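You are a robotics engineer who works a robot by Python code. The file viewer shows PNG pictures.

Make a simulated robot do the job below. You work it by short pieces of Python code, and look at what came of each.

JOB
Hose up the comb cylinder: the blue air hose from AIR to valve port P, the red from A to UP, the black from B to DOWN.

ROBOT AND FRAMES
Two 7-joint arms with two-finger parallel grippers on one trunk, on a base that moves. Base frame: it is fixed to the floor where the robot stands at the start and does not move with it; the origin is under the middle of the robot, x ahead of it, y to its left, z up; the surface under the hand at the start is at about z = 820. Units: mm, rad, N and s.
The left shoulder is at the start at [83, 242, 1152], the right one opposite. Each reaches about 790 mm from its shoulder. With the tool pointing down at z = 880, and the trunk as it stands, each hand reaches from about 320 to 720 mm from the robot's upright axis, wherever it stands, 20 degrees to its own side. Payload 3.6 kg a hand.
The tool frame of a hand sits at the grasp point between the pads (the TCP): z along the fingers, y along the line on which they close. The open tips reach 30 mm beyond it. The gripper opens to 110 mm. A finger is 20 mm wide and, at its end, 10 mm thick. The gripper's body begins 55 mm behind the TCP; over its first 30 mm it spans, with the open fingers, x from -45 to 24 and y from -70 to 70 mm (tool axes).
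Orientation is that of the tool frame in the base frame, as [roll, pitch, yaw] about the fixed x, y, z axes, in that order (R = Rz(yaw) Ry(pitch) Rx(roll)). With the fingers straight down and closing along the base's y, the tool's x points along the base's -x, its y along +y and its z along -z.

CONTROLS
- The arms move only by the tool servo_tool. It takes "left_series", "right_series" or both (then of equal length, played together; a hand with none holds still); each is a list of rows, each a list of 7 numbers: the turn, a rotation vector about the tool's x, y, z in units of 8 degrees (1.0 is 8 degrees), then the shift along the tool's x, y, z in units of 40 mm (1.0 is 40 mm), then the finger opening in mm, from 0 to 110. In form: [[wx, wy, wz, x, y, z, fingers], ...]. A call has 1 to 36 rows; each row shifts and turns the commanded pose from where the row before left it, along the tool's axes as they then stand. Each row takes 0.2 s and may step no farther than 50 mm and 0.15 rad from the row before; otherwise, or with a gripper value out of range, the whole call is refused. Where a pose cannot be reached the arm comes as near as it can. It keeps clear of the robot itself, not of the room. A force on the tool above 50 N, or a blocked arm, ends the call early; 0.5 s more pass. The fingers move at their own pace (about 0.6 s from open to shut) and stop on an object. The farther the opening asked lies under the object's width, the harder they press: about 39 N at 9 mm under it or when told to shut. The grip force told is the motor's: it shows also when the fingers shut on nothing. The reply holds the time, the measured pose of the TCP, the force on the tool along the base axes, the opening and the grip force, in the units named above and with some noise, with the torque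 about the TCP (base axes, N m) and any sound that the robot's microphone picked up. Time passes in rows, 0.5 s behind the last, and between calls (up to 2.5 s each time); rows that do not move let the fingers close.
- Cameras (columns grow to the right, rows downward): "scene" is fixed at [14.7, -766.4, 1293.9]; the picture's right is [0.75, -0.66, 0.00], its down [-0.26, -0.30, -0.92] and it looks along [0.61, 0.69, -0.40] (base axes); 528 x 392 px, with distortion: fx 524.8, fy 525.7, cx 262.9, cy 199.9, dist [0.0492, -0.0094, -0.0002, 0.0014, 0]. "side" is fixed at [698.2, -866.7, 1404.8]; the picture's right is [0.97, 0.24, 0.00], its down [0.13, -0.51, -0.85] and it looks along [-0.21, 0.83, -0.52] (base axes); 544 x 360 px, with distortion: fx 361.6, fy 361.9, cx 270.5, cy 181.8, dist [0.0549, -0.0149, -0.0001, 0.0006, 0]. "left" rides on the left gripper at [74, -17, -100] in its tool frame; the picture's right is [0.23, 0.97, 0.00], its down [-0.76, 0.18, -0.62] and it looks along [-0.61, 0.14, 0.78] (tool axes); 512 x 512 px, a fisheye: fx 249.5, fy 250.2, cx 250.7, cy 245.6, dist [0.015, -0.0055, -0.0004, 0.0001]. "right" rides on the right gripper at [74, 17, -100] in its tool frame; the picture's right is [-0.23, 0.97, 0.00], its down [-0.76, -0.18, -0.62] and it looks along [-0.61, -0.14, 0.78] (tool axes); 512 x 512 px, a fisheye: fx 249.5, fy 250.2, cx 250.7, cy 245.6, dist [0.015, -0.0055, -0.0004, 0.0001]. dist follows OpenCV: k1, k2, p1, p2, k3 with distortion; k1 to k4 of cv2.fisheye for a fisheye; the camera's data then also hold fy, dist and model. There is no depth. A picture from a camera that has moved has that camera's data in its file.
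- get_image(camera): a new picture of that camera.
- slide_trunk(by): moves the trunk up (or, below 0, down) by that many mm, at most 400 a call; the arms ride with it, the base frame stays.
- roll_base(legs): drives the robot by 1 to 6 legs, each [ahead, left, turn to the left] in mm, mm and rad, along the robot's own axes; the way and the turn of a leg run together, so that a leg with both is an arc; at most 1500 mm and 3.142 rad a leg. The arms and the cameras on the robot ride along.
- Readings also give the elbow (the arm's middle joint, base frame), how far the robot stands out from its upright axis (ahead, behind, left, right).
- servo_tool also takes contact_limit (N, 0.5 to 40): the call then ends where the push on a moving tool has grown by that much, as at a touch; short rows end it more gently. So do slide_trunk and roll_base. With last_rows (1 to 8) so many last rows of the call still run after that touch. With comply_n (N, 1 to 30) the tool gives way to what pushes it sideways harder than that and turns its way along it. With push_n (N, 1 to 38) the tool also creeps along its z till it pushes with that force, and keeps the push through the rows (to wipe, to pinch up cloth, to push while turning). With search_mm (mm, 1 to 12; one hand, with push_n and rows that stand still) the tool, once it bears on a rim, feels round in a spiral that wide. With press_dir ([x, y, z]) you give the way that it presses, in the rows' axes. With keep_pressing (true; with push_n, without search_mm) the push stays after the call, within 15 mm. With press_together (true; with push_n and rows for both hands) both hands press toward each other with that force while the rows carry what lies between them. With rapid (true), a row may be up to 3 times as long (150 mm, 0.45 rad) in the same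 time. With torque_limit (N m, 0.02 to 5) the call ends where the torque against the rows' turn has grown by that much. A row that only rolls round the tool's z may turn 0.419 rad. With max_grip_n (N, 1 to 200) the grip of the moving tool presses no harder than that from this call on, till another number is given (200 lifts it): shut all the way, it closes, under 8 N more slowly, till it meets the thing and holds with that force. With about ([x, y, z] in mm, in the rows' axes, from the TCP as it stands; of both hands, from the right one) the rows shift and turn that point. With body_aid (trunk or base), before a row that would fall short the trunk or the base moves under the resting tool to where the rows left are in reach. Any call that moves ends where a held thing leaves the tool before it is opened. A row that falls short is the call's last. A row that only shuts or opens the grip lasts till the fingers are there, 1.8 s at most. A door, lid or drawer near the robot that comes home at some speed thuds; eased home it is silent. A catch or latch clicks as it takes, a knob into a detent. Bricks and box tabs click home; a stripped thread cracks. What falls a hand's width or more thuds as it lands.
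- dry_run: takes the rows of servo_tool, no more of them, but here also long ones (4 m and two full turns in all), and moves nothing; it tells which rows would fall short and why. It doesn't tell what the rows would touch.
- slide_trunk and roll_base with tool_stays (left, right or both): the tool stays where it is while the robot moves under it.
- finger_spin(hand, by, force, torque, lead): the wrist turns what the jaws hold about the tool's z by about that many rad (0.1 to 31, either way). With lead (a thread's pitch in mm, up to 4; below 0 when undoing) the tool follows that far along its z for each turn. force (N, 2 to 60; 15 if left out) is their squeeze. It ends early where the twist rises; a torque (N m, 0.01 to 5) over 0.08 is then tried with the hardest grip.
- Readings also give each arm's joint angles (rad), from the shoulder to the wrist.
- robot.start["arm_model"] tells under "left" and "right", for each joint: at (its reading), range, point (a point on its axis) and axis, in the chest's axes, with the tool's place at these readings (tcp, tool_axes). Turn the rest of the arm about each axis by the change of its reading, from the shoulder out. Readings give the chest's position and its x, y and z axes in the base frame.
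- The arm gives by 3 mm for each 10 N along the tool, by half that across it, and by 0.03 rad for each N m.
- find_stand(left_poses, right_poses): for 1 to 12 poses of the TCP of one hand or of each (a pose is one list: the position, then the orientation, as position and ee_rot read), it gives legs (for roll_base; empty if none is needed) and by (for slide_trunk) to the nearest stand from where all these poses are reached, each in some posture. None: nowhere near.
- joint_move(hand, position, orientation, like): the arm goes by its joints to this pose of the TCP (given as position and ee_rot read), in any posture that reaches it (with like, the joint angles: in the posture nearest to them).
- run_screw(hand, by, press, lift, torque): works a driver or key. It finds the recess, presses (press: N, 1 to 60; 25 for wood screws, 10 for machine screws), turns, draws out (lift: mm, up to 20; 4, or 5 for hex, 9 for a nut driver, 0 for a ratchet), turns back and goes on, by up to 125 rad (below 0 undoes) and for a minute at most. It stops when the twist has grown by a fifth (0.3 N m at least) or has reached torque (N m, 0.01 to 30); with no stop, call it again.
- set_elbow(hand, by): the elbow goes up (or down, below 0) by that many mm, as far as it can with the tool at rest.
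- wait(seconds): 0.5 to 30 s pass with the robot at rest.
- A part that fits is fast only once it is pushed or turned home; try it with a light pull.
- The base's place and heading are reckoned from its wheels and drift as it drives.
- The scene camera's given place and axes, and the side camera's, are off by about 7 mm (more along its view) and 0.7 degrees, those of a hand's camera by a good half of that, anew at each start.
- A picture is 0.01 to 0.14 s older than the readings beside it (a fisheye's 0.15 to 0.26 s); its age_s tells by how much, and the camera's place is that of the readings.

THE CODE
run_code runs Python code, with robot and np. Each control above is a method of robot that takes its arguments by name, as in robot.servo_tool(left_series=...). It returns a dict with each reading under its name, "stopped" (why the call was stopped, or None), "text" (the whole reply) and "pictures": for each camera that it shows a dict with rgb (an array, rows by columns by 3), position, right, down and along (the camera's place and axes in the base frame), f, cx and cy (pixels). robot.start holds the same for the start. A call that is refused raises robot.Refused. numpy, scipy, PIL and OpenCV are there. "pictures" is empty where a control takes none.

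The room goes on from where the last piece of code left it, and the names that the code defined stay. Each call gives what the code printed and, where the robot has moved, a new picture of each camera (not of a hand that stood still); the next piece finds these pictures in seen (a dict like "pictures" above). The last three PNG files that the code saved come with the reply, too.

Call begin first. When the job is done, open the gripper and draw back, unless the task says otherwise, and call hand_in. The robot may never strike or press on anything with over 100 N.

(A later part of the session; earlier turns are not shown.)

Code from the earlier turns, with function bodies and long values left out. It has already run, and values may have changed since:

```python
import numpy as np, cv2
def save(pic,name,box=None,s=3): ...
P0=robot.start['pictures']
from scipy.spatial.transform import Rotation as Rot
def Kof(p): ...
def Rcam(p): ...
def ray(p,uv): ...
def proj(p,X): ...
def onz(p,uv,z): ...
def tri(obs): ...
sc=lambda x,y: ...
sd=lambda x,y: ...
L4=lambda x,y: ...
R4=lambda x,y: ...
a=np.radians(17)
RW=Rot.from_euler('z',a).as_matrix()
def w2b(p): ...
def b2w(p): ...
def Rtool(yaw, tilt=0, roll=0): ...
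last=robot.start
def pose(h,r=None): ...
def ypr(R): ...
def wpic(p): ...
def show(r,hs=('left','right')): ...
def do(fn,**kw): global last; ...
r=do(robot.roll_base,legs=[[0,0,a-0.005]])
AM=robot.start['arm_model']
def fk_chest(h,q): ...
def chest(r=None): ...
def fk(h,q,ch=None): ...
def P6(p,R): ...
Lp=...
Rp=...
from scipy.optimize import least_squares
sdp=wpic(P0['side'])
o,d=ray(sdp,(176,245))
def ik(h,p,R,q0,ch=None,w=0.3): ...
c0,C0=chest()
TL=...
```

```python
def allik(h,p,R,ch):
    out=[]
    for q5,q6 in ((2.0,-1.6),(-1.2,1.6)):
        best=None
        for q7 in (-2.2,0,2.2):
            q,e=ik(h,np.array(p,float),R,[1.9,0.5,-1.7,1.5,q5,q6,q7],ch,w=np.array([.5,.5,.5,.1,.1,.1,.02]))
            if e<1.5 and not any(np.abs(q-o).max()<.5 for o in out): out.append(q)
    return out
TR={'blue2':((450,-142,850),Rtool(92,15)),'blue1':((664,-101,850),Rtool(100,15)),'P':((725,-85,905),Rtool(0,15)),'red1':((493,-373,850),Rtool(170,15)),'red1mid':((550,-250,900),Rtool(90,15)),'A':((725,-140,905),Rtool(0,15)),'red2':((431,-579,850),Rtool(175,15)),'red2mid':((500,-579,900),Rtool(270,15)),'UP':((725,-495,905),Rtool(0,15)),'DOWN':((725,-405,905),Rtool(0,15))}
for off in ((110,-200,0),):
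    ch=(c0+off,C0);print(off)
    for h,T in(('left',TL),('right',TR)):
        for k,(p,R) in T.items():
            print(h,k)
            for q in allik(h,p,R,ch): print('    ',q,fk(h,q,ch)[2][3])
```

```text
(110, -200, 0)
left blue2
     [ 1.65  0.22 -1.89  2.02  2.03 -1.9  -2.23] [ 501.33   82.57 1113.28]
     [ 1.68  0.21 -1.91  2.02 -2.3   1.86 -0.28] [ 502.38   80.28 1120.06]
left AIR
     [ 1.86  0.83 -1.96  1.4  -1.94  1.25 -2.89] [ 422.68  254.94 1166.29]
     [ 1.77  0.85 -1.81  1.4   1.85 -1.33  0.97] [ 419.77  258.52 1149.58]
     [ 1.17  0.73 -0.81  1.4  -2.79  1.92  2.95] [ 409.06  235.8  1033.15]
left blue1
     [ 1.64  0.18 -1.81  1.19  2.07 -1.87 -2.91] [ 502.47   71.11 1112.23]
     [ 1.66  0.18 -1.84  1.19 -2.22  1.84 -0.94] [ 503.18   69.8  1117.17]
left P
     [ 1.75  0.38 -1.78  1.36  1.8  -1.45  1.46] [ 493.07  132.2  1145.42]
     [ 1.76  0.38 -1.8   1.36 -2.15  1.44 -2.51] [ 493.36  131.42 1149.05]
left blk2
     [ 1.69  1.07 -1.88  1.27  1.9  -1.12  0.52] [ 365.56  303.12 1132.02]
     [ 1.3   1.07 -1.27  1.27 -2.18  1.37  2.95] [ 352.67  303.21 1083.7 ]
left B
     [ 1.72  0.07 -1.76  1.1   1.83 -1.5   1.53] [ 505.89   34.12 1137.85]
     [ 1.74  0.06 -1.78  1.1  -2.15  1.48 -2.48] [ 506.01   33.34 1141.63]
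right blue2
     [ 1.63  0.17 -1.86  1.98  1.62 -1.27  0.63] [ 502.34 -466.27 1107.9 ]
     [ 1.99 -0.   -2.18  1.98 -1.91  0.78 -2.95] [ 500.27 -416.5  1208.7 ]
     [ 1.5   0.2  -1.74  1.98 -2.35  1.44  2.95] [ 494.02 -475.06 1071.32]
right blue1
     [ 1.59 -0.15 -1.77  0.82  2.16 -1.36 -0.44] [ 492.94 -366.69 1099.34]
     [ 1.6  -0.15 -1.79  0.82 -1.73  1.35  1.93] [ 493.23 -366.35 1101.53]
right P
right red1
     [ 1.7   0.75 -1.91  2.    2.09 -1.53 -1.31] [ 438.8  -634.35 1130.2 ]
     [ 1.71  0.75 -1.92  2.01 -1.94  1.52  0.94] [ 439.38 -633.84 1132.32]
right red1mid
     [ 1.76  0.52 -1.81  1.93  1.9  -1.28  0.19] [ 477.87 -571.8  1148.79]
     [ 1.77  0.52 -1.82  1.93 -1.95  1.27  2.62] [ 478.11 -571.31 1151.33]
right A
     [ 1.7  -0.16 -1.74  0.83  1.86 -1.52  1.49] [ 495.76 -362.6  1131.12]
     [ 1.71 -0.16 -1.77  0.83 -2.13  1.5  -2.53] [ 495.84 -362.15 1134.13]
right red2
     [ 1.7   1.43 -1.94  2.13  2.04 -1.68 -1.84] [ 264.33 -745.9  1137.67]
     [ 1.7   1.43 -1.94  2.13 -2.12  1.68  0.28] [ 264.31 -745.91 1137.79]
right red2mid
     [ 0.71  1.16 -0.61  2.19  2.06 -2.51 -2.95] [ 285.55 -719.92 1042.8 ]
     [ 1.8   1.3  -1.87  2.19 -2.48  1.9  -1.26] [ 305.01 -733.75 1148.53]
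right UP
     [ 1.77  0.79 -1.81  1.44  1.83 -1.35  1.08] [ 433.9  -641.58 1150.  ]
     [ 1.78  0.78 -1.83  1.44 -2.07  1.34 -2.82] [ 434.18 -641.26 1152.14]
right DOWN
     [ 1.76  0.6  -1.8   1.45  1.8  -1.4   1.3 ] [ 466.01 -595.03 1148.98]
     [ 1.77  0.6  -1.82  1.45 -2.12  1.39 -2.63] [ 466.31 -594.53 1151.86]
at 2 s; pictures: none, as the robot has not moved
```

```python
r=do(robot.roll_base,legs=[[110,-120,0]])
show(r);print(r['robot x, y, heading'],r['stands out'])
ch=chest()
for k,(p,R) in TL.items():
    q,e=ik('left',np.array(p),R,[1.7,.4,-1.8,1.5,-2.15,1.5,-1.5],ch,w=np.array([.5,.5,.5,.1,.1,.1,.02]));print(k,q,round(e,1))
p=np.array([560,80,1080.]);R=Rtool(20,15)
q,e=ik('left',p,R,[1.9,.5,-1.8,1.7,-2.0,1.7,-2.2],ch,w=np.array([.5,.5,.5,.1,.1,.1,.02]));print(q,e)
```

```text
left p [ 539.9    58.51 1159.4 ] ytr [ 0.11 -0.11  0.09] F [-0.41  0.02 -0.2 ] gap 110.1 grip 0.0 q [ 2.38  0.74 -1.71  1.88  2.82 -2.11  1.87]
right p [ 569.14 -300.74 1176.9 ] ytr [ 0.17 -0.06 -0.03] F [ 0.22 -1.01 -0.4 ] gap 110.2 grip 0.1 q [ 2.39  0.66 -1.73  1.72 -1.78  2.15 -2.82]
[145.2, -85.2, 0.3] [513.0, 278.0, 496.0, 479.0]
blue2 [ 1.61 -0.01 -1.83  1.8  -2.33  1.96 -0.33] 0.0
AIR [ 1.76  0.73 -1.79  1.47 -2.12  1.38 -2.74] 0.0
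blue1 [ 1.62 -0.05 -1.8   0.96 -2.25  1.89 -0.97] 0.0
P [ 1.73  0.18 -1.76  1.22 -2.19  1.49 -2.48] 0.0
blk2 [ 1.69  1.03 -1.87  1.47 -2.01  1.16 -2.95] 0.0
B [ 1.7  -0.2  -1.75  0.79 -2.15  1.51 -2.54] 0.0
[ 2.13  0.84 -1.63  2.13 -2.16  2.02 -2.19] 0.0004496116651325864
at 4 s; pictures: scene, right, left, side
```

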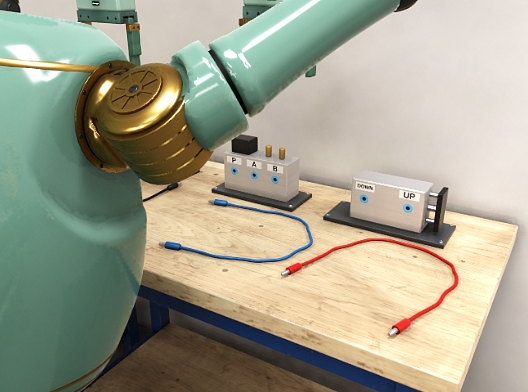

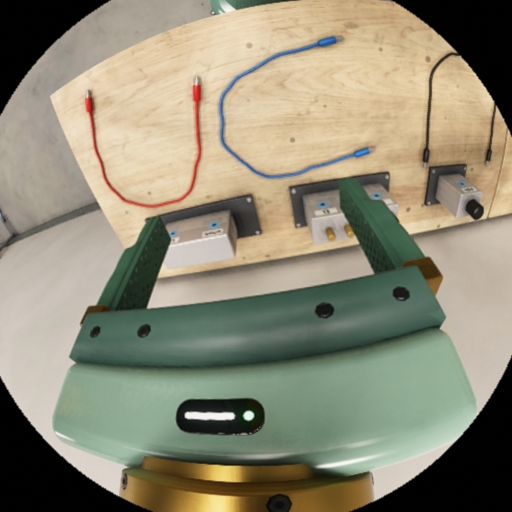

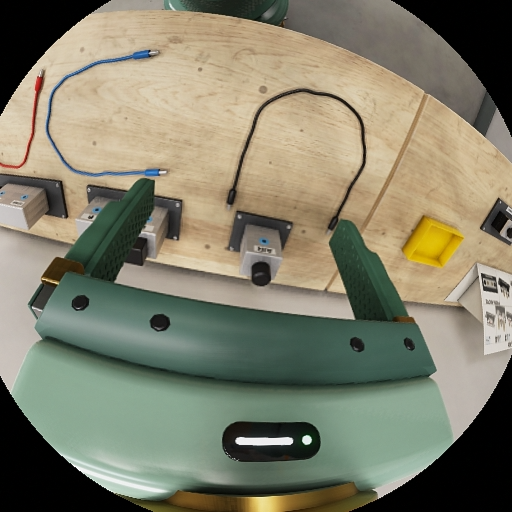

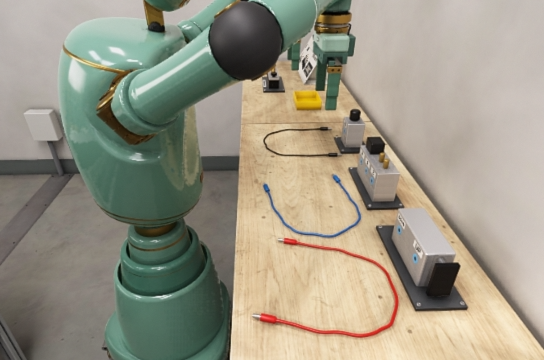

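```python
p=np.array([540,100,1130.]);R=Rtool(20,10)
q,e=ik('left',p,R,[2.1,.7,-1.7,1.9,-2.0,1.9,-2.2],ch,w=np.array([.5,.5,.5,.1,.1,.1,.02]));print(q,e)
q0=np.array(last['left_joint angles'])
for s in np.linspace(0,1,7): print(fk('left',q0+(q-q0)*s)[0])
P=P6(p,R)
r=do(robot.joint_move,hand='left',position=P[:3],orientation=P[3:],like=list(q))
show(r)
```

```text
[ 2.25  0.9  -1.59  2.08 -2.04  2.16 -2.36] 0.00025924310624343434
[ 539.9    58.52 1159.59]
[ 645.9    10.14 1199.09]
[ 678.58  -46.59 1309.07]
[ 592.5  -101.83 1361.09]
[ 500.45 -104.02 1279.16]
[ 500.22  -20.45 1163.96]
[ 540.  100. 1130.]
left p [ 539.44   99.43 1129.4 ] ytr [19.66 10.14 -0.26] F [ 0.45 -0.24  1.1 ] gap 110.1 grip 0.0 q [ 2.29  0.9  -1.62  2.08 -2.01  2.14 -2.35]
right p [ 569.31 -299.85 1176.7 ] ytr [ 0.17  0.06 -0.03] F [0.12 0.07 0.4 ] gap 110.2 grip 0.1 q [ 2.4   0.66 -1.73  1.72 -1.78  2.16 -2.83]
at 10 s; pictures: scene, left, side
```

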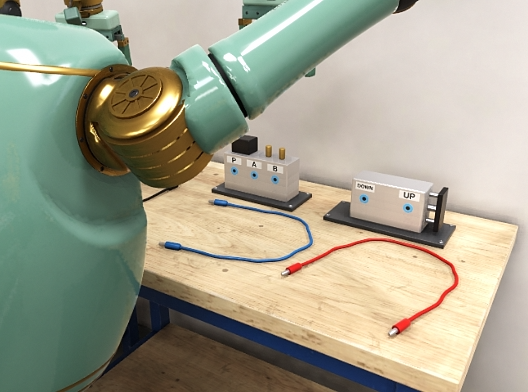

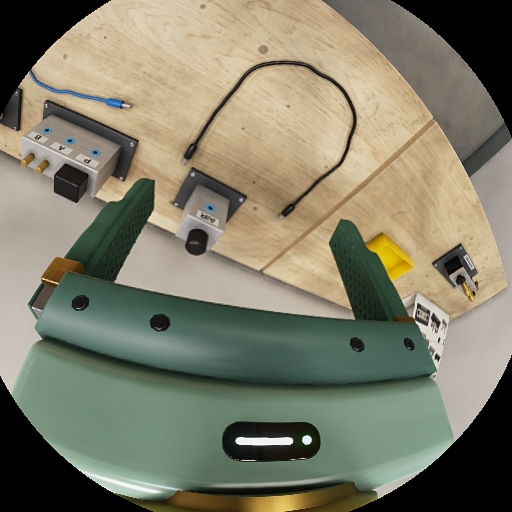

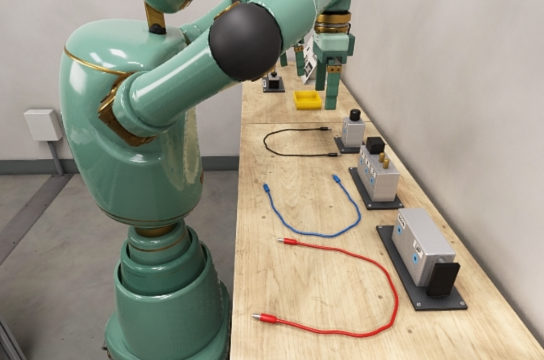

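```python
GR={'left':110.,'right':110.}
def mkrows(p,R,wps,g,step=30,ang=0.11,nmin=1):
    rows=[]
    for (p1,R1) in wps:
        p1=np.array(p1,float);rv=Rot.from_matrix(R.T@R1).as_rotvec()
        n=max(nmin,int(np.ceil(np.linalg.norm(p1-p)/step)),int(np.ceil(np.linalg.norm(rv)/ang)))
        dR=Rot.from_rotvec(rv/n).as_matrix();dp=(p1-p)/n
        for i in range(n):
            rows.append(list(rv/n/np.radians(8))+list(R.T@dp/40)+[float(g)]);R=R@dR
        p=p1
    return rows
def go(h,*wps,g=None,step=30,ang=0.11,nmin=1,hold=0,quiet=False,dry=True,**kw):
    if g is not None: GR[h]=g
    p,R=pose(h)
    rows=mkrows(p,R,wps,GR[h],step,ang,nmin)+[[0,0,0,0,0,0,GR[h]]]*hold
    while rows:
        r=do(robot.servo_tool,**{h+'_series':rows[:36]},**kw);rows=rows[36:]
        if r['stopped']:break
    if not quiet or r['stopped']:
        show(r,(h,))
        if wps: print('   err',pose(h)[0]-np.array(wps[-1][0]),np.degrees(Rot.from_matrix(pose(h)[1]@wps[-1][1].T).as_rotvec()))
    return r
def dry(h,*wps,step=30,ang=.11):
    p,R=pose(h);rows=mkrows(p,R,wps,GR[h],step,ang)
    if len(rows)>36: rows=mkrows(p,R,wps,GR[h],step*2.5,ang*2.5)
    print(robot.dry_run(**{h+'_series':rows})['text'])
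def snap(h):
    r=robot.get_image(camera=h);p=wpic(r['pictures'][h])
    if h+'_position' in r: p['tool']=pose(h,r)
    return p
dry('left',((600,80,980),Rtool(0,20)))
r=go('left',((600,80,980),Rtool(0,20)))
print(r['pictures'].keys())
r=robot.get_image(camera='left');print(r['text']);print(r.keys())
```

```text
every row is in reach
left p [598.52  80.95 981.  ] ytr [ 0.12 19.6   0.36] F [0.08 0.6  0.4 ] gap 110.1 grip 0.1 q [ 1.94  0.89 -1.75  2.14 -2.32  1.66 -2.36]
   left joints allow a turn about the tool's z of : [0.873, -5.76]
   err [-1.48  0.95  1.  ] [0.36 0.4  0.12]
dict_keys([])
taken
dict_keys(['stopped', 'text', 'taken', 'pictures'])
at 12 s; pictures: scene, left, side
```

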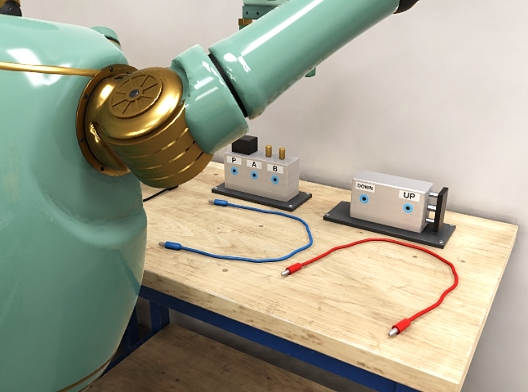

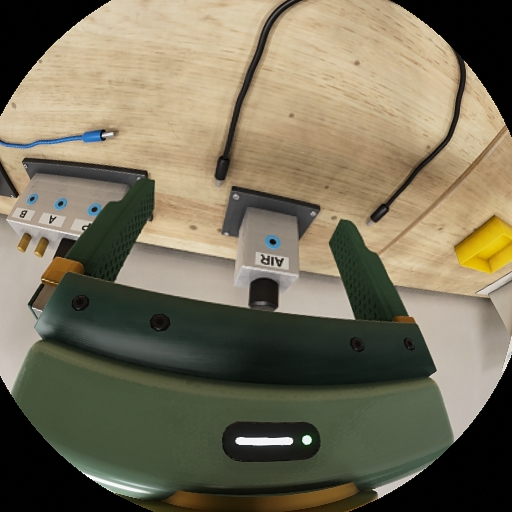

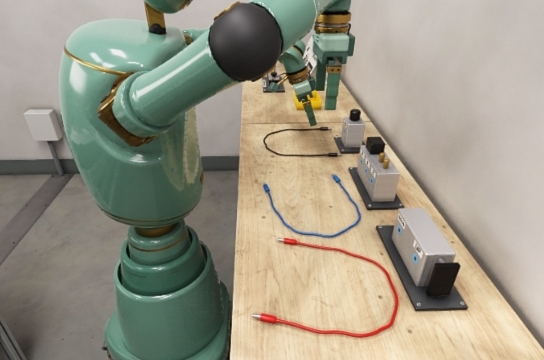

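```python
for i in range(4):
    r=do(robot.wait,seconds=0.5);p,R=pose('left')
    q=snap('left')
    print(p,ypr(R),'| cam',q['position'],R.T@(q['position']-p),np.round(R.T@q['along']*1000),np.round(q['along']*1000,1))
print(r['text'])
```

```text
[598.64  81.01 981.2 ] [ 0.35 19.6   0.36] | cam [ 495.04   63.65 1051.8 ] [  73.99  -16.3  -101.39] [-609.  139.  781.] [ 834.4  147.4 -531. ]
[598.67  81.11 981.2 ] [ 0.35 19.6   0.36] | cam [ 495.04   63.65 1051.8 ] [  74.02  -16.39 -101.4 ] [-608.  139.  781.] [ 834.4  147.5 -531.1]
[598.67  81.11 981.2 ] [ 0.35 19.6   0.36] | cam [ 495.04   63.65 1051.8 ] [  74.02  -16.39 -101.4 ] [-608.  139.  781.] [ 834.4  147.5 -531.1]
[598.64  81.01 981.2 ] [ 0.35 19.6   0.36] | cam [ 495.04   63.65 1051.8 ] [  73.99  -16.3  -101.39] [-608.  139.  781.] [ 834.4  147.5 -531.1]
clock: 13.7
left_position: [548.8, 252.5, 981.2]
left_ee_rot: [3.135, 0.342, -2.841]
left_contact_force: [-0.9, -0.8, -0.1]
left_mean force: [0.05, -0.08, 0.3]
left_moment: [0.01, -0.01, 0.0]
left_finger_gap: 110.1
left_grip_force: 0.0
left_joint angles: [1.937, 0.888, -1.745, 2.138, -2.318, 1.655, -2.354]
left_elbow: [293.6, 449.5, 1179.5]
right_position: [632.5, -120.2, 1176.4]
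right_ee_rot: [-3.141, -0.001, -2.842]
right_contact_force: [-0.1, 0.6, 0.1]
right_mean force: [0.07, 0.34, -0.1]
right_moment: [0.02, -0.01, 0.0]
right_finger_gap: 110.2
right_grip_force: 0.1
right_joint angles: [2.402, 0.658, -1.73, 1.717, -1.782, 2.161, -2.831]
right_elbow: [547.4, -392.6, 1305.5]
trunk travel left (down, up): [-265.0, 498.0]
robot x, y, heading: [144.9, -85.1, 0.3]
stands out: [513.0, 278.0, 532.0, 478.0]
chest position: [206.5, -66.8, 1152.2]
chest axes: [[0.9401, 0.2884, -0.1815], [-0.2933, 0.956, 0.0], [0.1735, 0.0533, 0.9834]]
at 14 s; pictures: scene, side
```

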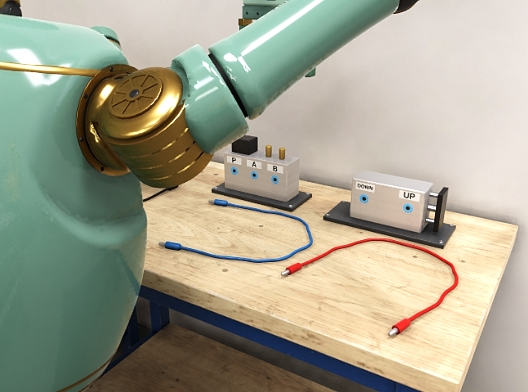

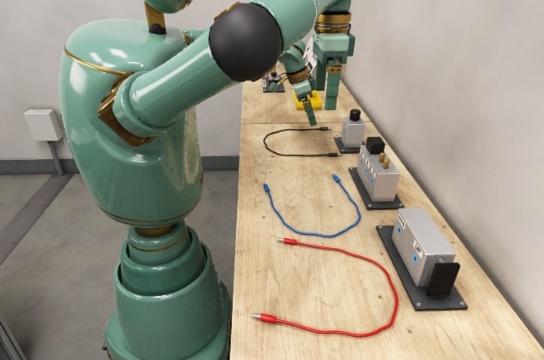

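```python
def view(h):
    do(robot.wait,seconds=0.5);q=snap(h);q['tool']=pose(h);q['hand']=h;return q
CAL={'left':[view('left')],'right':[]}
views=[((670,138,915),Rtool(0,20)),((640,90,920),Rtool(25,35,0)),((620,20,960),Rtool(45,25,0)),((640,-60,930),Rtool(0,25,-12)),((670,-110,915),Rtool(0,15)),((630,-40,940),Rtool(-22,30,10)),((600,-120,1000),Rtool(35,5,0))]
for w in views:
    r=go('left',w,quiet=True)
    if r['stopped']:break
    CAL['left'].append(view('left'));print(pose('left')[0],ypr(pose('left')[1]),np.array(last['left_joint angles']))
def sheet(pics,name,n=4,s=1):
    ims=[np.asarray(p['rgb'] if isinstance(p,dict) else p).astype(np.uint8) for p in pics]
    while len(ims)%n: ims.append(np.zeros_like(ims[0]))
    im=np.vstack([np.hstack(ims[i:i+n]) for i in range(0,len(ims),n)])
    save(im,name,None,s)
sheet(CAL['left'],'a.png')
```

```text
[672.5  138.22 913.3 ] [ 0.17 19.94 -0.14] [ 1.77  0.91 -1.78  1.82 -2.3   1.4  -2.54]
[639.68  92.1  922.4 ] [25.01 35.12 -0.03] [ 1.85  0.74 -1.92  2.07 -2.79  1.75 -1.79]
[621.32  16.99 958.1 ] [44.92 25.1   0.02] [ 1.94  0.46 -1.86  1.88 -2.45  1.93 -1.55]
[639.96 -59.19 930.5 ] [  0.18  24.88 -12.08] [ 1.77  0.53 -1.77  1.92 -2.43  1.35 -1.95]
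[ 667.98 -109.48  913.7 ] [-0.09 15.36 -0.09] [ 1.81  0.2  -1.82  1.49 -2.19  1.5  -2.24]
[628.53 -41.16 941.7 ] [-21.99  29.9   10.1 ] [ 1.96  0.48 -1.96  2.01 -2.51  1.41 -2.27]
[ 602.18 -118.12  998.8 ] [34.67  4.76  0.15] [ 1.93  0.19 -1.67  1.58 -2.07  1.87 -1.76]
at 31 s; pictures: scene, left, side
```

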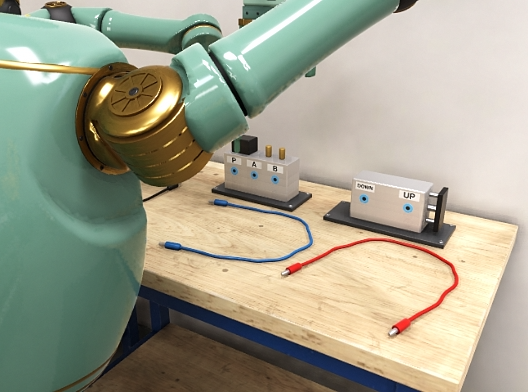

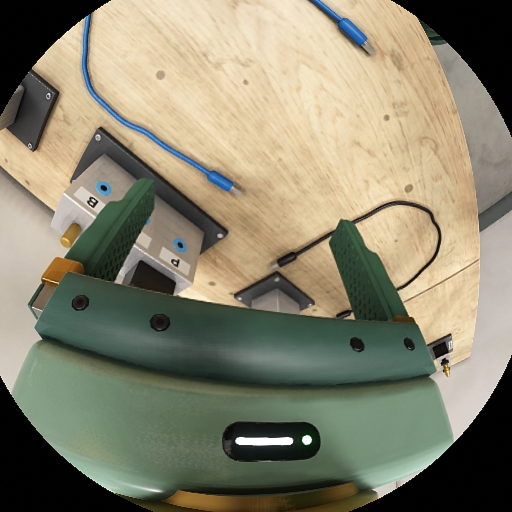

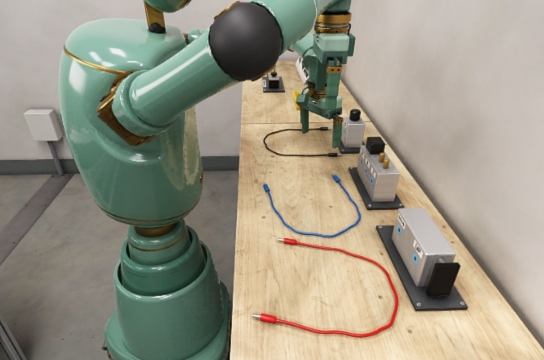

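View /workdir/runs/start0/a.png

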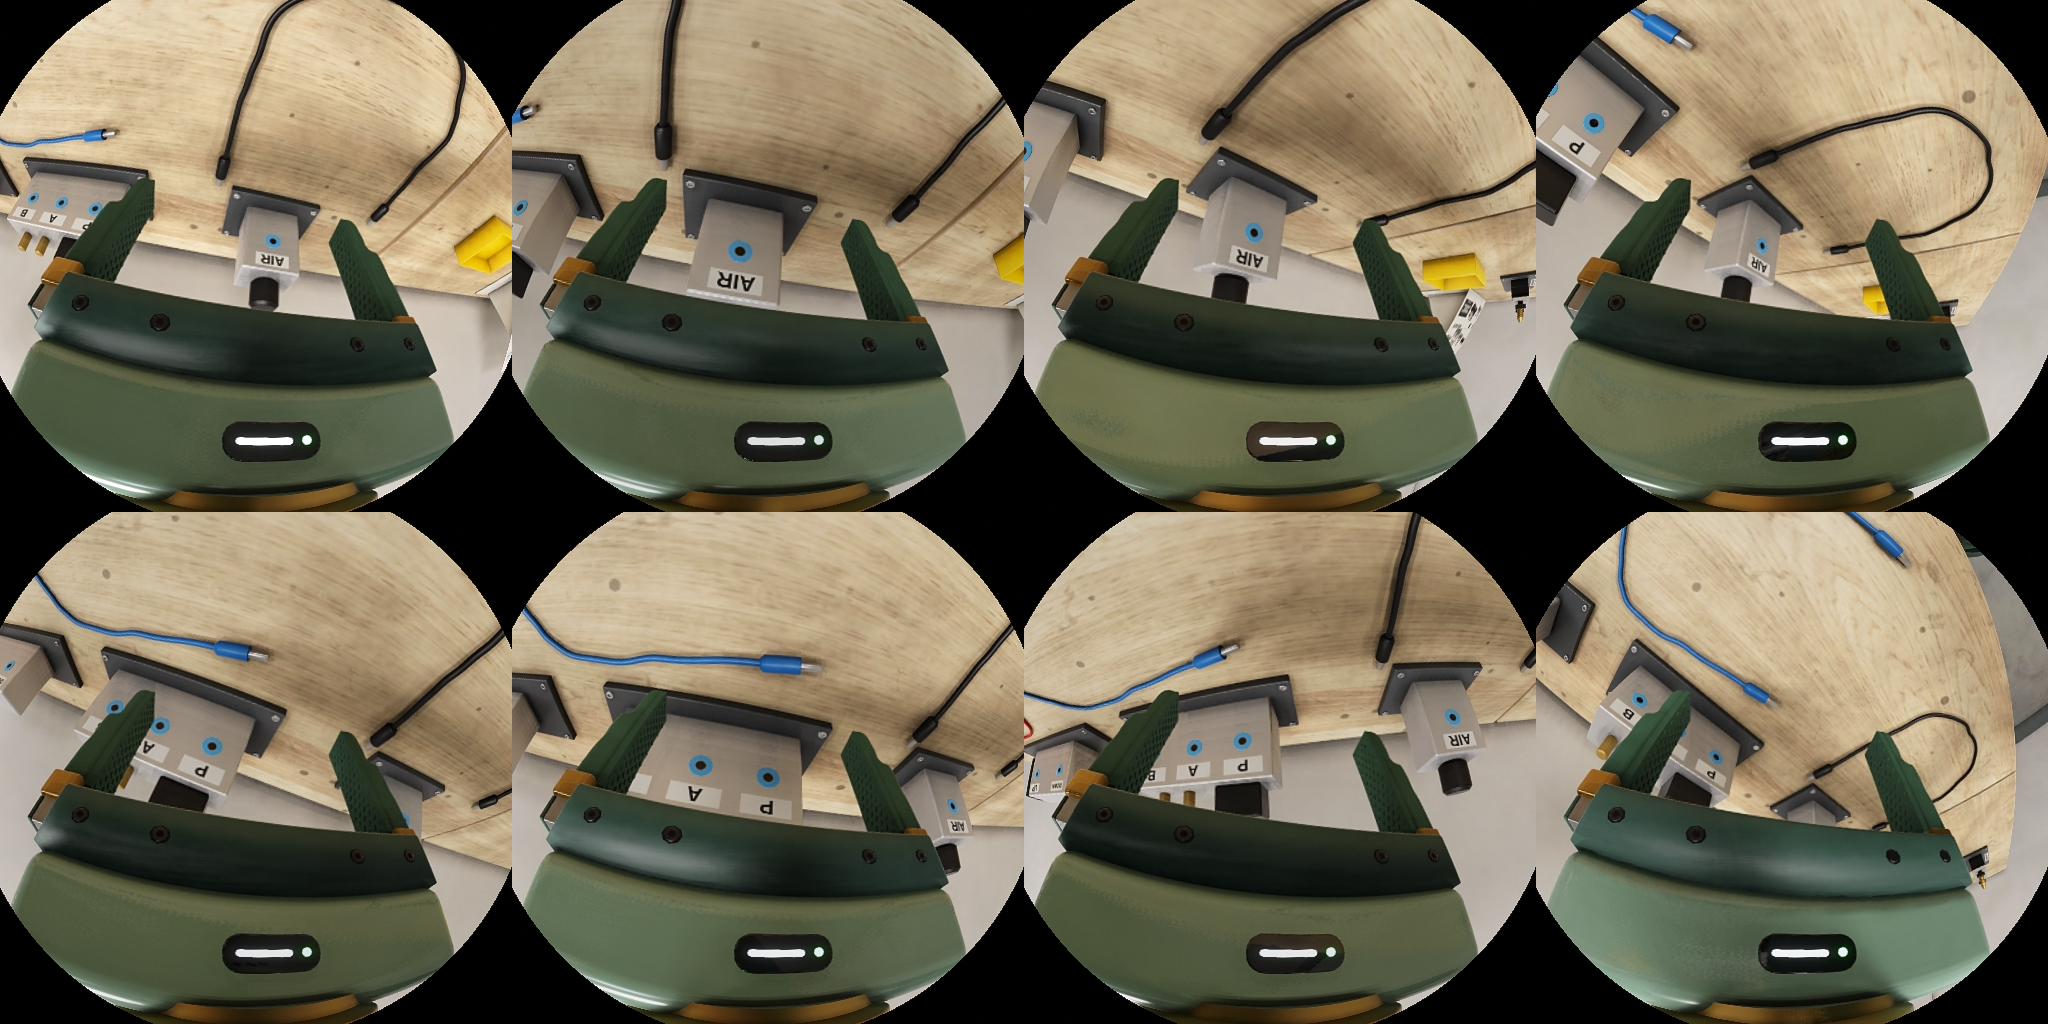

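```python
r=go('left',((560,120,1050),Rtool(20,10)),quiet=True)
views=[((600,-330,1020),Rtool(-10,15)),((670,-440,925),Rtool(-5,20)),((640,-380,930),Rtool(-30,35,0)),((620,-270,960),Rtool(-45,25,0)),((640,-290,940),Rtool(0,25,14)),((665,-190,925),Rtool(-5,18)),((630,-230,950),Rtool(15,32,-10)),((600,-200,1000),Rtool(-35,5,0))]
q=np.array(last['right_joint angles'])
for w in views:
    q,e=ik('right',np.array(w[0],float),w[1],q,chest(),w=np.array([.5,.5,.5,.1,.1,.1,.02]));print(q,e)
dry('right',*views)
```

```text
[ 2.19  0.81 -1.92  2.05 -2.06  1.63 -2.24] 0.00025771669527184754
[ 2.02  0.97 -2.07  1.81 -2.14  1.24 -2.49] 0.00021325952767254808
[ 1.98  0.79 -2.07  2.07 -2.69  1.64 -1.7 ] 0.0002477618102799748
[ 2.01  0.45 -1.94  1.89 -2.36  1.84 -1.5 ] 0.0003921394395549554
[ 2.    0.81 -2.02  2.02 -2.22  1.05 -2.  ] 0.0004412036766400314
[ 1.93  0.32 -1.95  1.65 -2.15  1.41 -2.07] 0.0005772033518837066
[ 1.99  0.52 -1.98  2.06 -2.57  1.48 -2.18] 0.00025105774456384846
[ 2.08  0.38 -1.85  1.75 -1.89  1.68 -1.73] 0.000181581150527819
every row is in reach
at 34 s; pictures: scene, left, side
```

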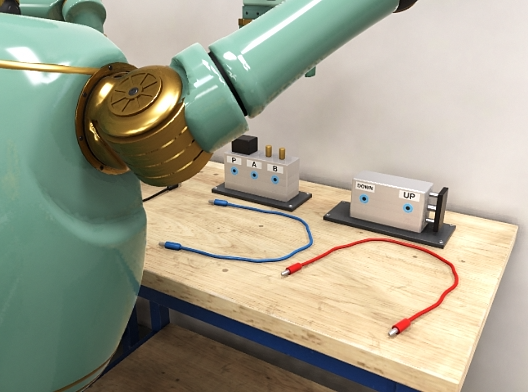

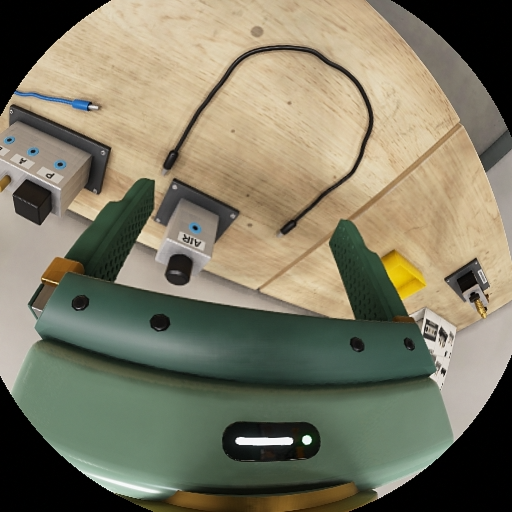

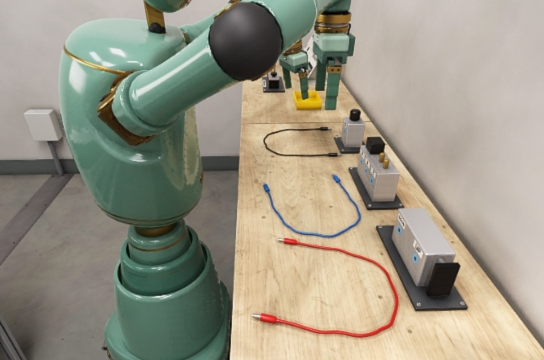

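```python
CAL['left'].append(view('left'))
for w in views:
    r=go('right',w,quiet=True)
    if r['stopped']:break
    CAL['right'].append(view('right'));print(pose('right')[0],ypr(pose('right')[1]),np.array(last['right_joint angles']))
sheet(CAL['right'],'b.png',4,0.75)
```

```text
[ 599.78 -329.14 1019.  ] [-10.14  14.95  -0.2 ] [ 2.09  0.83 -1.8   2.05 -2.15  1.74 -2.29]
[ 671.41 -440.97  926.7 ] [-4.92 20.17  0.19] [ 1.87  1.01 -1.87  1.81 -2.23  1.35 -2.56]
[ 639.47 -380.59  929.7 ] [-30.23  34.89  -0.03] [ 1.88  0.83 -1.94  2.07 -2.77  1.74 -1.78]
[ 622.01 -269.43  958.6 ] [-44.9   25.21  -0.29] [ 1.92  0.47 -1.84  1.89 -2.48  1.96 -1.57]
[ 638.07 -289.4   940.8 ] [ 0.1  25.12 14.26] [ 1.76  0.86 -1.74  2.04 -2.34  1.25 -2.14]
[ 661.11 -191.46  926.3 ] [-4.91 17.82  0.09] [ 1.83  0.36 -1.82  1.66 -2.28  1.54 -2.14]
[ 630.65 -229.51  948.4 ] [ 14.98  32.18 -10.06] [ 1.97  0.52 -1.96  2.06 -2.58  1.49 -2.19]
[ 602.86 -196.96  999.8 ] [-34.96   4.98   0.03] [ 1.94  0.4  -1.68  1.74 -2.08  1.86 -1.79]
at 52 s; pictures: scene, right, side, b.png
```

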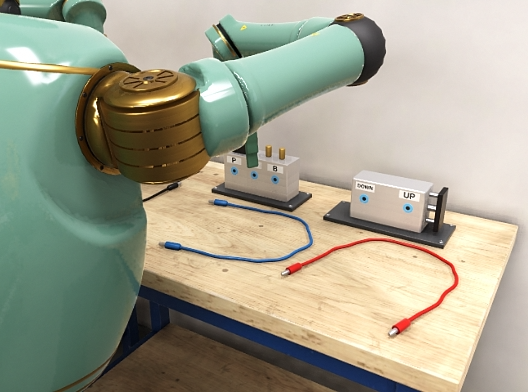

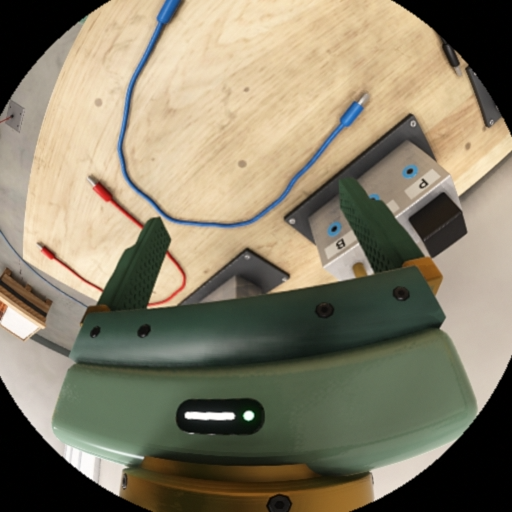

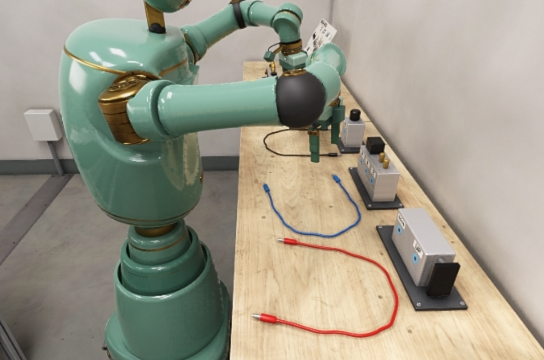

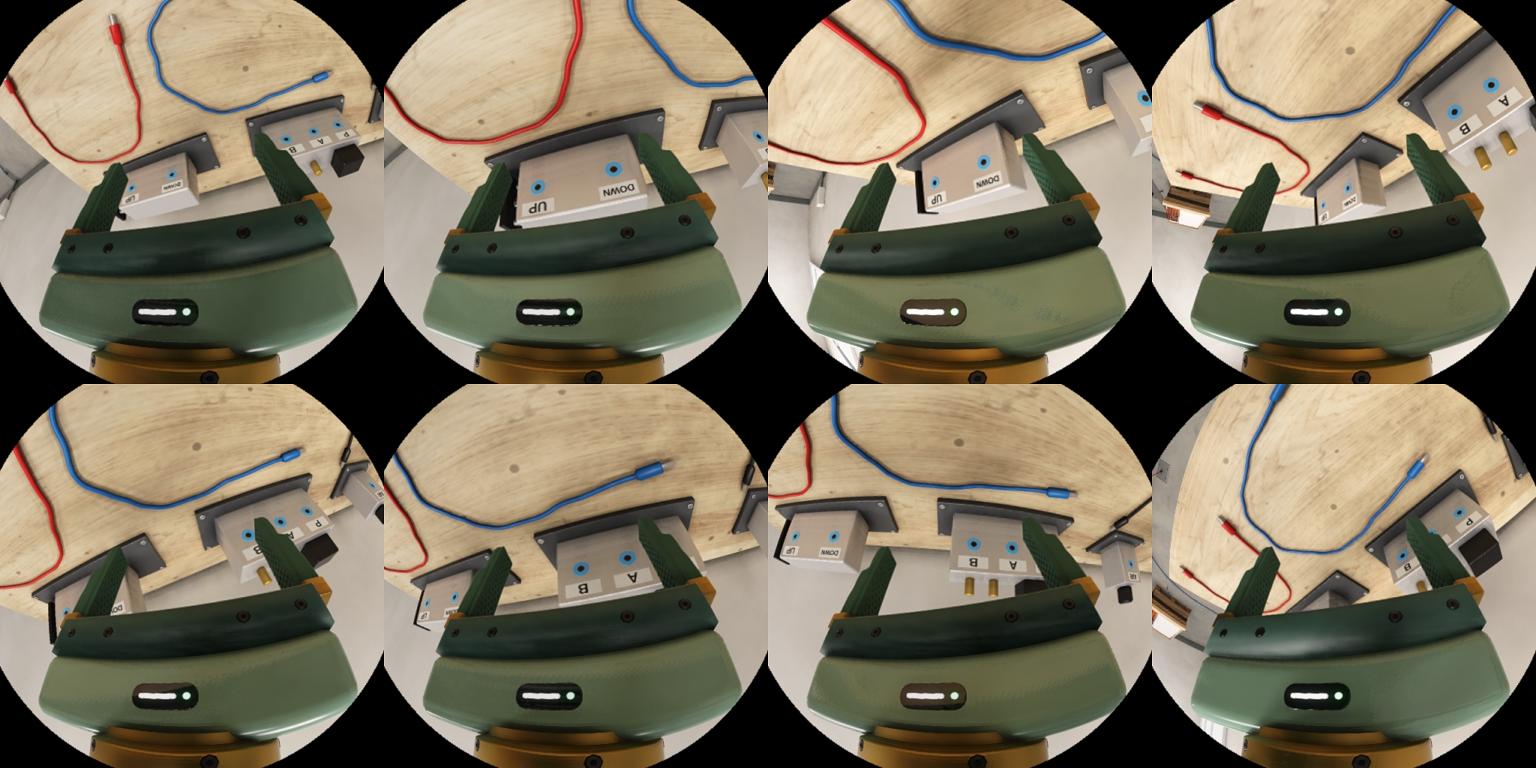

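```python
PORT={'AIR':np.array([737.,136,881]),'P':np.array([736.,-89,881]),'A':np.array([736.,-144,881]),'B':np.array([736.,-199,881]),'DOWN':np.array([738.,-404,881]),'UP':np.array([738.,-494,881])}
def rect(p,c,e1,e2,n1,n2,res):
    i,j=np.meshgrid((np.arange(n1)-(n1-1)/2)*res,(np.arange(n2)-(n2-1)/2)*res)
    X=np.array(c)+i[...,None]*np.array(e1)+j[...,None]*np.array(e2)
    uv=proj(p,X.reshape(-1,3)).reshape(n2,n1,2).astype(np.float32)
    return cv2.remap(np.asarray(p['rgb']).astype(np.uint8),uv[...,0],uv[...,1],cv2.INTER_CUBIC),X
def findport(p,c,n=161,res=.25):
    im,X=rect(p,c,(0,-1,0),(0,0,-1),n,n,res);f=im.astype(float)
    s=(f[...,2]-f[...,0])/(f[...,2]+f[...,0]+30)
    s=cv2.GaussianBlur(s,(0,0),1.5)
    if s.max()<.15: return None,im
    bg=np.median(np.r_[s[0],s[-1],s[:,0],s[:,-1]])
    m=(s>(np.percentile(s[s>.1],70)+bg)/2).astype(np.uint8)
    cs,_=cv2.findContours(m,cv2.RETR_EXTERNAL,cv2.CHAIN_APPROX_NONE)
    cn=max(cs,key=cv2.contourArea)[:,0].astype(float)
    if len(cn)<30: return None,im
    A=np.c_[2*cn,np.ones(len(cn))];sol=np.linalg.lstsq(A,(cn**2).sum(1),rcond=None)[0];cc=sol[:2];rad=np.sqrt(sol[2]+cc@cc)
    rms=np.std(np.linalg.norm(cn-cc,axis=1))*res
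    im=im.copy();ok=rms<.45 and 7<rad*res<12
    cv2.circle(im,tuple(int(v*16) for v in cc),int(rad*16),(255,0,0) if not ok else (0,255,0),1,cv2.LINE_AA,4)
    if not ok: return None,im
    Xc=np.array(c)+(cc[0]-(n-1)/2)*res*np.array([0,-1,0])+(cc[1]-(n-1)/2)*res*np.array([0,0,-1])
    return (proj(p,Xc),Xc,rad*res,rms),im
OBS=[];ims=[]
for h in CAL:
    for i,p in enumerate(CAL[h]):
        for k,c in PORT.items():
            d=c-p['position'];uv=proj(p,c)
            if np.linalg.norm(d)>400 or not(8<uv[0]<504 and 8<uv[1]<330) or d[0]/np.linalg.norm(d)<.4: continue
            o,im=findport(p,c);ims.append(im)
            if o is not None: OBS.append((h,i,k,o[0]));print(h,i,k,o[1],round(o[2],2),round(o[3],2))
sheet(ims,'a.png',10,1)
```

```text
left 0 AIR [737.   132.63 885.57] 9.74 0.13
left 0 P [736.   -92.3  885.51] 9.98 0.44
left 0 A [ 736.   -148.1   885.16] 9.93 0.17
left 0 B [ 736.   -203.52  884.98] 9.97 0.24
left 1 AIR [737.   132.42 884.37] 9.39 0.1
left 1 P [736.   -92.64 884.08] 9.68 0.19
left 2 AIR [737.   131.22 884.03] 9.44 0.1
left 3 AIR [737.   125.66 886.32] 9.73 0.23
left 3 P [736.   -94.39 886.47] 9.29 0.11
left 4 P [736.   -91.88 884.3 ] 9.39 0.11
left 4 A [ 736.   -147.09  884.12] 9.55 0.21
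left 5 AIR [737.   127.85 886.74] 9.8 0.27
left 5 P [736.   -93.32 886.17] 9.3 0.12
left 5 A [ 736.   -147.69  885.88] 9.28 0.1
left 6 AIR [737.   133.09 882.9 ] 9.61 0.12
left 6 P [736.   -92.   882.11] 9.45 0.11
left 6 A [ 736.   -147.07  881.79] 9.5 0.15
left 7 P [736.   -95.23 890.15] 9.59 0.19
left 7 B [ 736.   -202.72  889.91] 9.52 0.2
left 8 AIR [737.   131.53 886.47] 9.87 0.2
left 8 P [736.   -91.58 886.32] 9.83 0.19
right 0 P [736.   -96.99 883.79] 9.69 0.24
right 0 A [ 736.   -150.44  883.96] 9.48 0.21
right 0 B [ 736.   -204.14  884.04] 9.59 0.19
right 0 DOWN [ 738.   -410.81  882.61] 9.81 0.22
right 0 UP [ 738.   -499.97  882.91] 9.69 0.27
right 1 B [ 736.   -208.01  884.19] 9.31 0.19
right 1 DOWN [ 738.   -411.13  881.57] 9.28 0.11
right 1 UP [ 738.   -499.99  881.08] 9.36 0.1
right 2 DOWN [ 738.   -411.95  879.62] 9.46 0.11
right 2 UP [ 738.   -501.97  879.04] 9.68 0.18
right 3 A [ 736.   -145.87  882.04] 9.29 0.1
right 3 B [ 736.   -199.97  881.43] 9.31 0.1
right 3 DOWN [ 738.   -410.45  877.72] 10.06 0.3
right 3 UP [ 738.   -500.8   876.99] 9.79 0.45
right 4 P [736.   -95.   882.19] 9.52 0.16
right 4 A [ 736.   -148.93  881.93] 9.42 0.14
right 4 B [ 736.   -202.55  881.92] 9.55 0.22
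right 5 A [ 736.   -147.42  881.27] 9.21 0.11
right 5 B [ 736.   -201.22  881.07] 9.2 0.11
right 5 DOWN [ 738.   -410.25  878.74] 9.83 0.32
right 5 UP [ 738.   -500.02  878.52] 9.88 0.41
right 6 A [ 736.   -146.61  881.66] 9.28 0.17
right 6 B [ 736.   -200.43  881.57] 9.33 0.1
right 6 DOWN [ 738.   -408.51  880.23] 9.59 0.13
right 6 UP [ 738.   -498.15  880.15] 9.79 0.24
right 7 P [736.   -91.78 884.21] 9.57 0.22
right 7 B [ 736.   -199.59  883.44] 9.67 0.23
at 52 s; pictures: a.png
```

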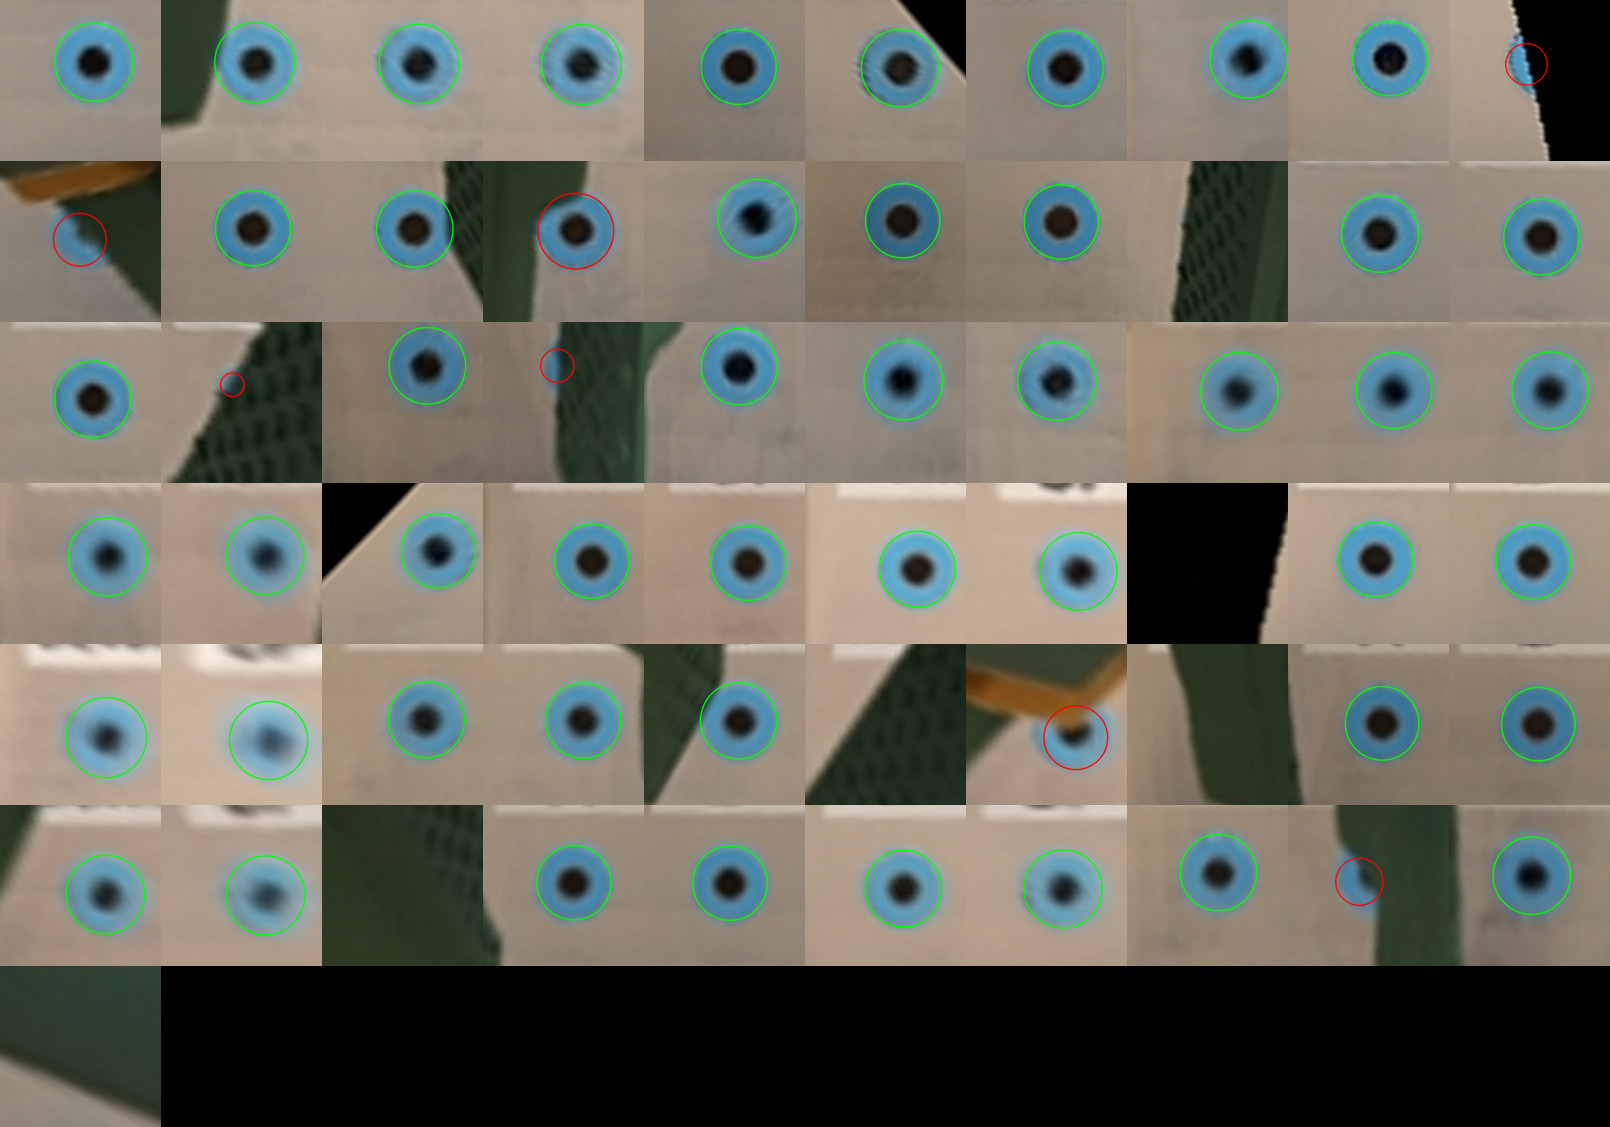

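```python
# nominal mounts (camera in tool frame), averaged over all views
NOM={}
for h in CAL:
    ts=[p['tool'][1].T@(p['position']-p['tool'][0]) for p in CAL[h]];Rs=Rot.from_matrix([p['tool'][1].T@Rcam(p) for p in CAL[h]])
    print(h,np.mean(ts,0),np.std(ts,0),np.degrees(np.std((Rs*Rs.mean().inv()).as_rotvec(),0)))
    NOM[h]=(np.mean(ts,0),Rs.mean().as_matrix())
def corr(p,x,mode='cam'):
    q=dict(p)
    if mode=='cam': c,R=p['position'],Rcam(p)
    else:
        t,Rn=NOM[p['hand']];c=p['tool'][0]+p['tool'][1]@t;R=p['tool'][1]@Rn
    q['position']=c+R@x[:3];R=R@Rot.from_rotvec(x[3:6]/100).as_matrix()
    q['right'],q['down'],q['along']=R.T;return q
def bundle(OBS,PTS,mode,x0=None):
    keys=sorted({o[2] for o in OBS});by={}
    for h,i,k,uv in OBS: by.setdefault((h,i),[]).append((keys.index(k),uv))
    by={k:(np.array([a for a,_ in v]),np.array([b for _,b in v])) for k,v in by.items()}
    def f(x):
        X=x[12:].reshape(-1,3);out=[]
        for (h,i),(ids,uv) in by.items():
            out.append((proj(corr(CAL[h][i],x[:6] if h=='left' else x[6:12],mode),X[ids])-uv).ravel())
        return np.r_[np.concatenate(out),x[:12]*np.tile([.1,.1,.1,.5,.5,.5],2)]
    x=np.r_[np.zeros(12) if x0 is None else x0,np.concatenate([PTS[k] for k in keys])]
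    s=least_squares(f,x,loss='soft_l1',f_scale=.7)
    print(mode,'rms',np.sqrt(np.mean(s.fun[:-12]**2)),'med',np.median(np.abs(s.fun[:-12])),s.x[:6],s.x[6:12])
    return s.x[:12],{k:s.x[12+3*j:15+3*j] for j,k in enumerate(keys)},s
for mode in('cam','tool'):
    x,pp,s=bundle(OBS,PORT,mode)
    for k in PORT: print(k,pp[k])
```

```text
left [  73.79  -17.09 -100.25] [0.75 0.52 1.01] [0.06 0.09 0.1 ]
right [  73.41   17.43 -100.42] [0.95 0.69 0.8 ] [0.04 0.05 0.09]
cam rms 0.5506787859765839 med 0.3293066192856884 [ 3.   -3.11  6.18 -0.12  0.27 -0.39] [ 1.97 -0.59 -0.47 -0.07  0.14 -0.66]
AIR [741.3  136.64 877.94]
P [740.21 -88.95 878.46]
A [ 739.76 -143.88  878.73]
B [ 739.9  -198.79  879.08]
DOWN [ 740.14 -409.08  879.48]
UP [ 740.37 -499.16  879.67]
tool rms 0.46017288380846105 med 0.24473146848799843 [ 1.46 -2.    5.38 -0.37  0.27 -0.1 ] [ 0.73 -0.6  -0.73 -0.61  0.56 -0.42]
AIR [740.25 134.68 880.77]
P [739.73 -89.78 880.43]
A [ 739.7  -144.72  880.44]
B [ 739.25 -199.55  881.08]
DOWN [ 740.02 -409.36  881.  ]
UP [ 740.85 -499.8   880.82]
at 52 s; pictures: none, as the robot has not moved
```

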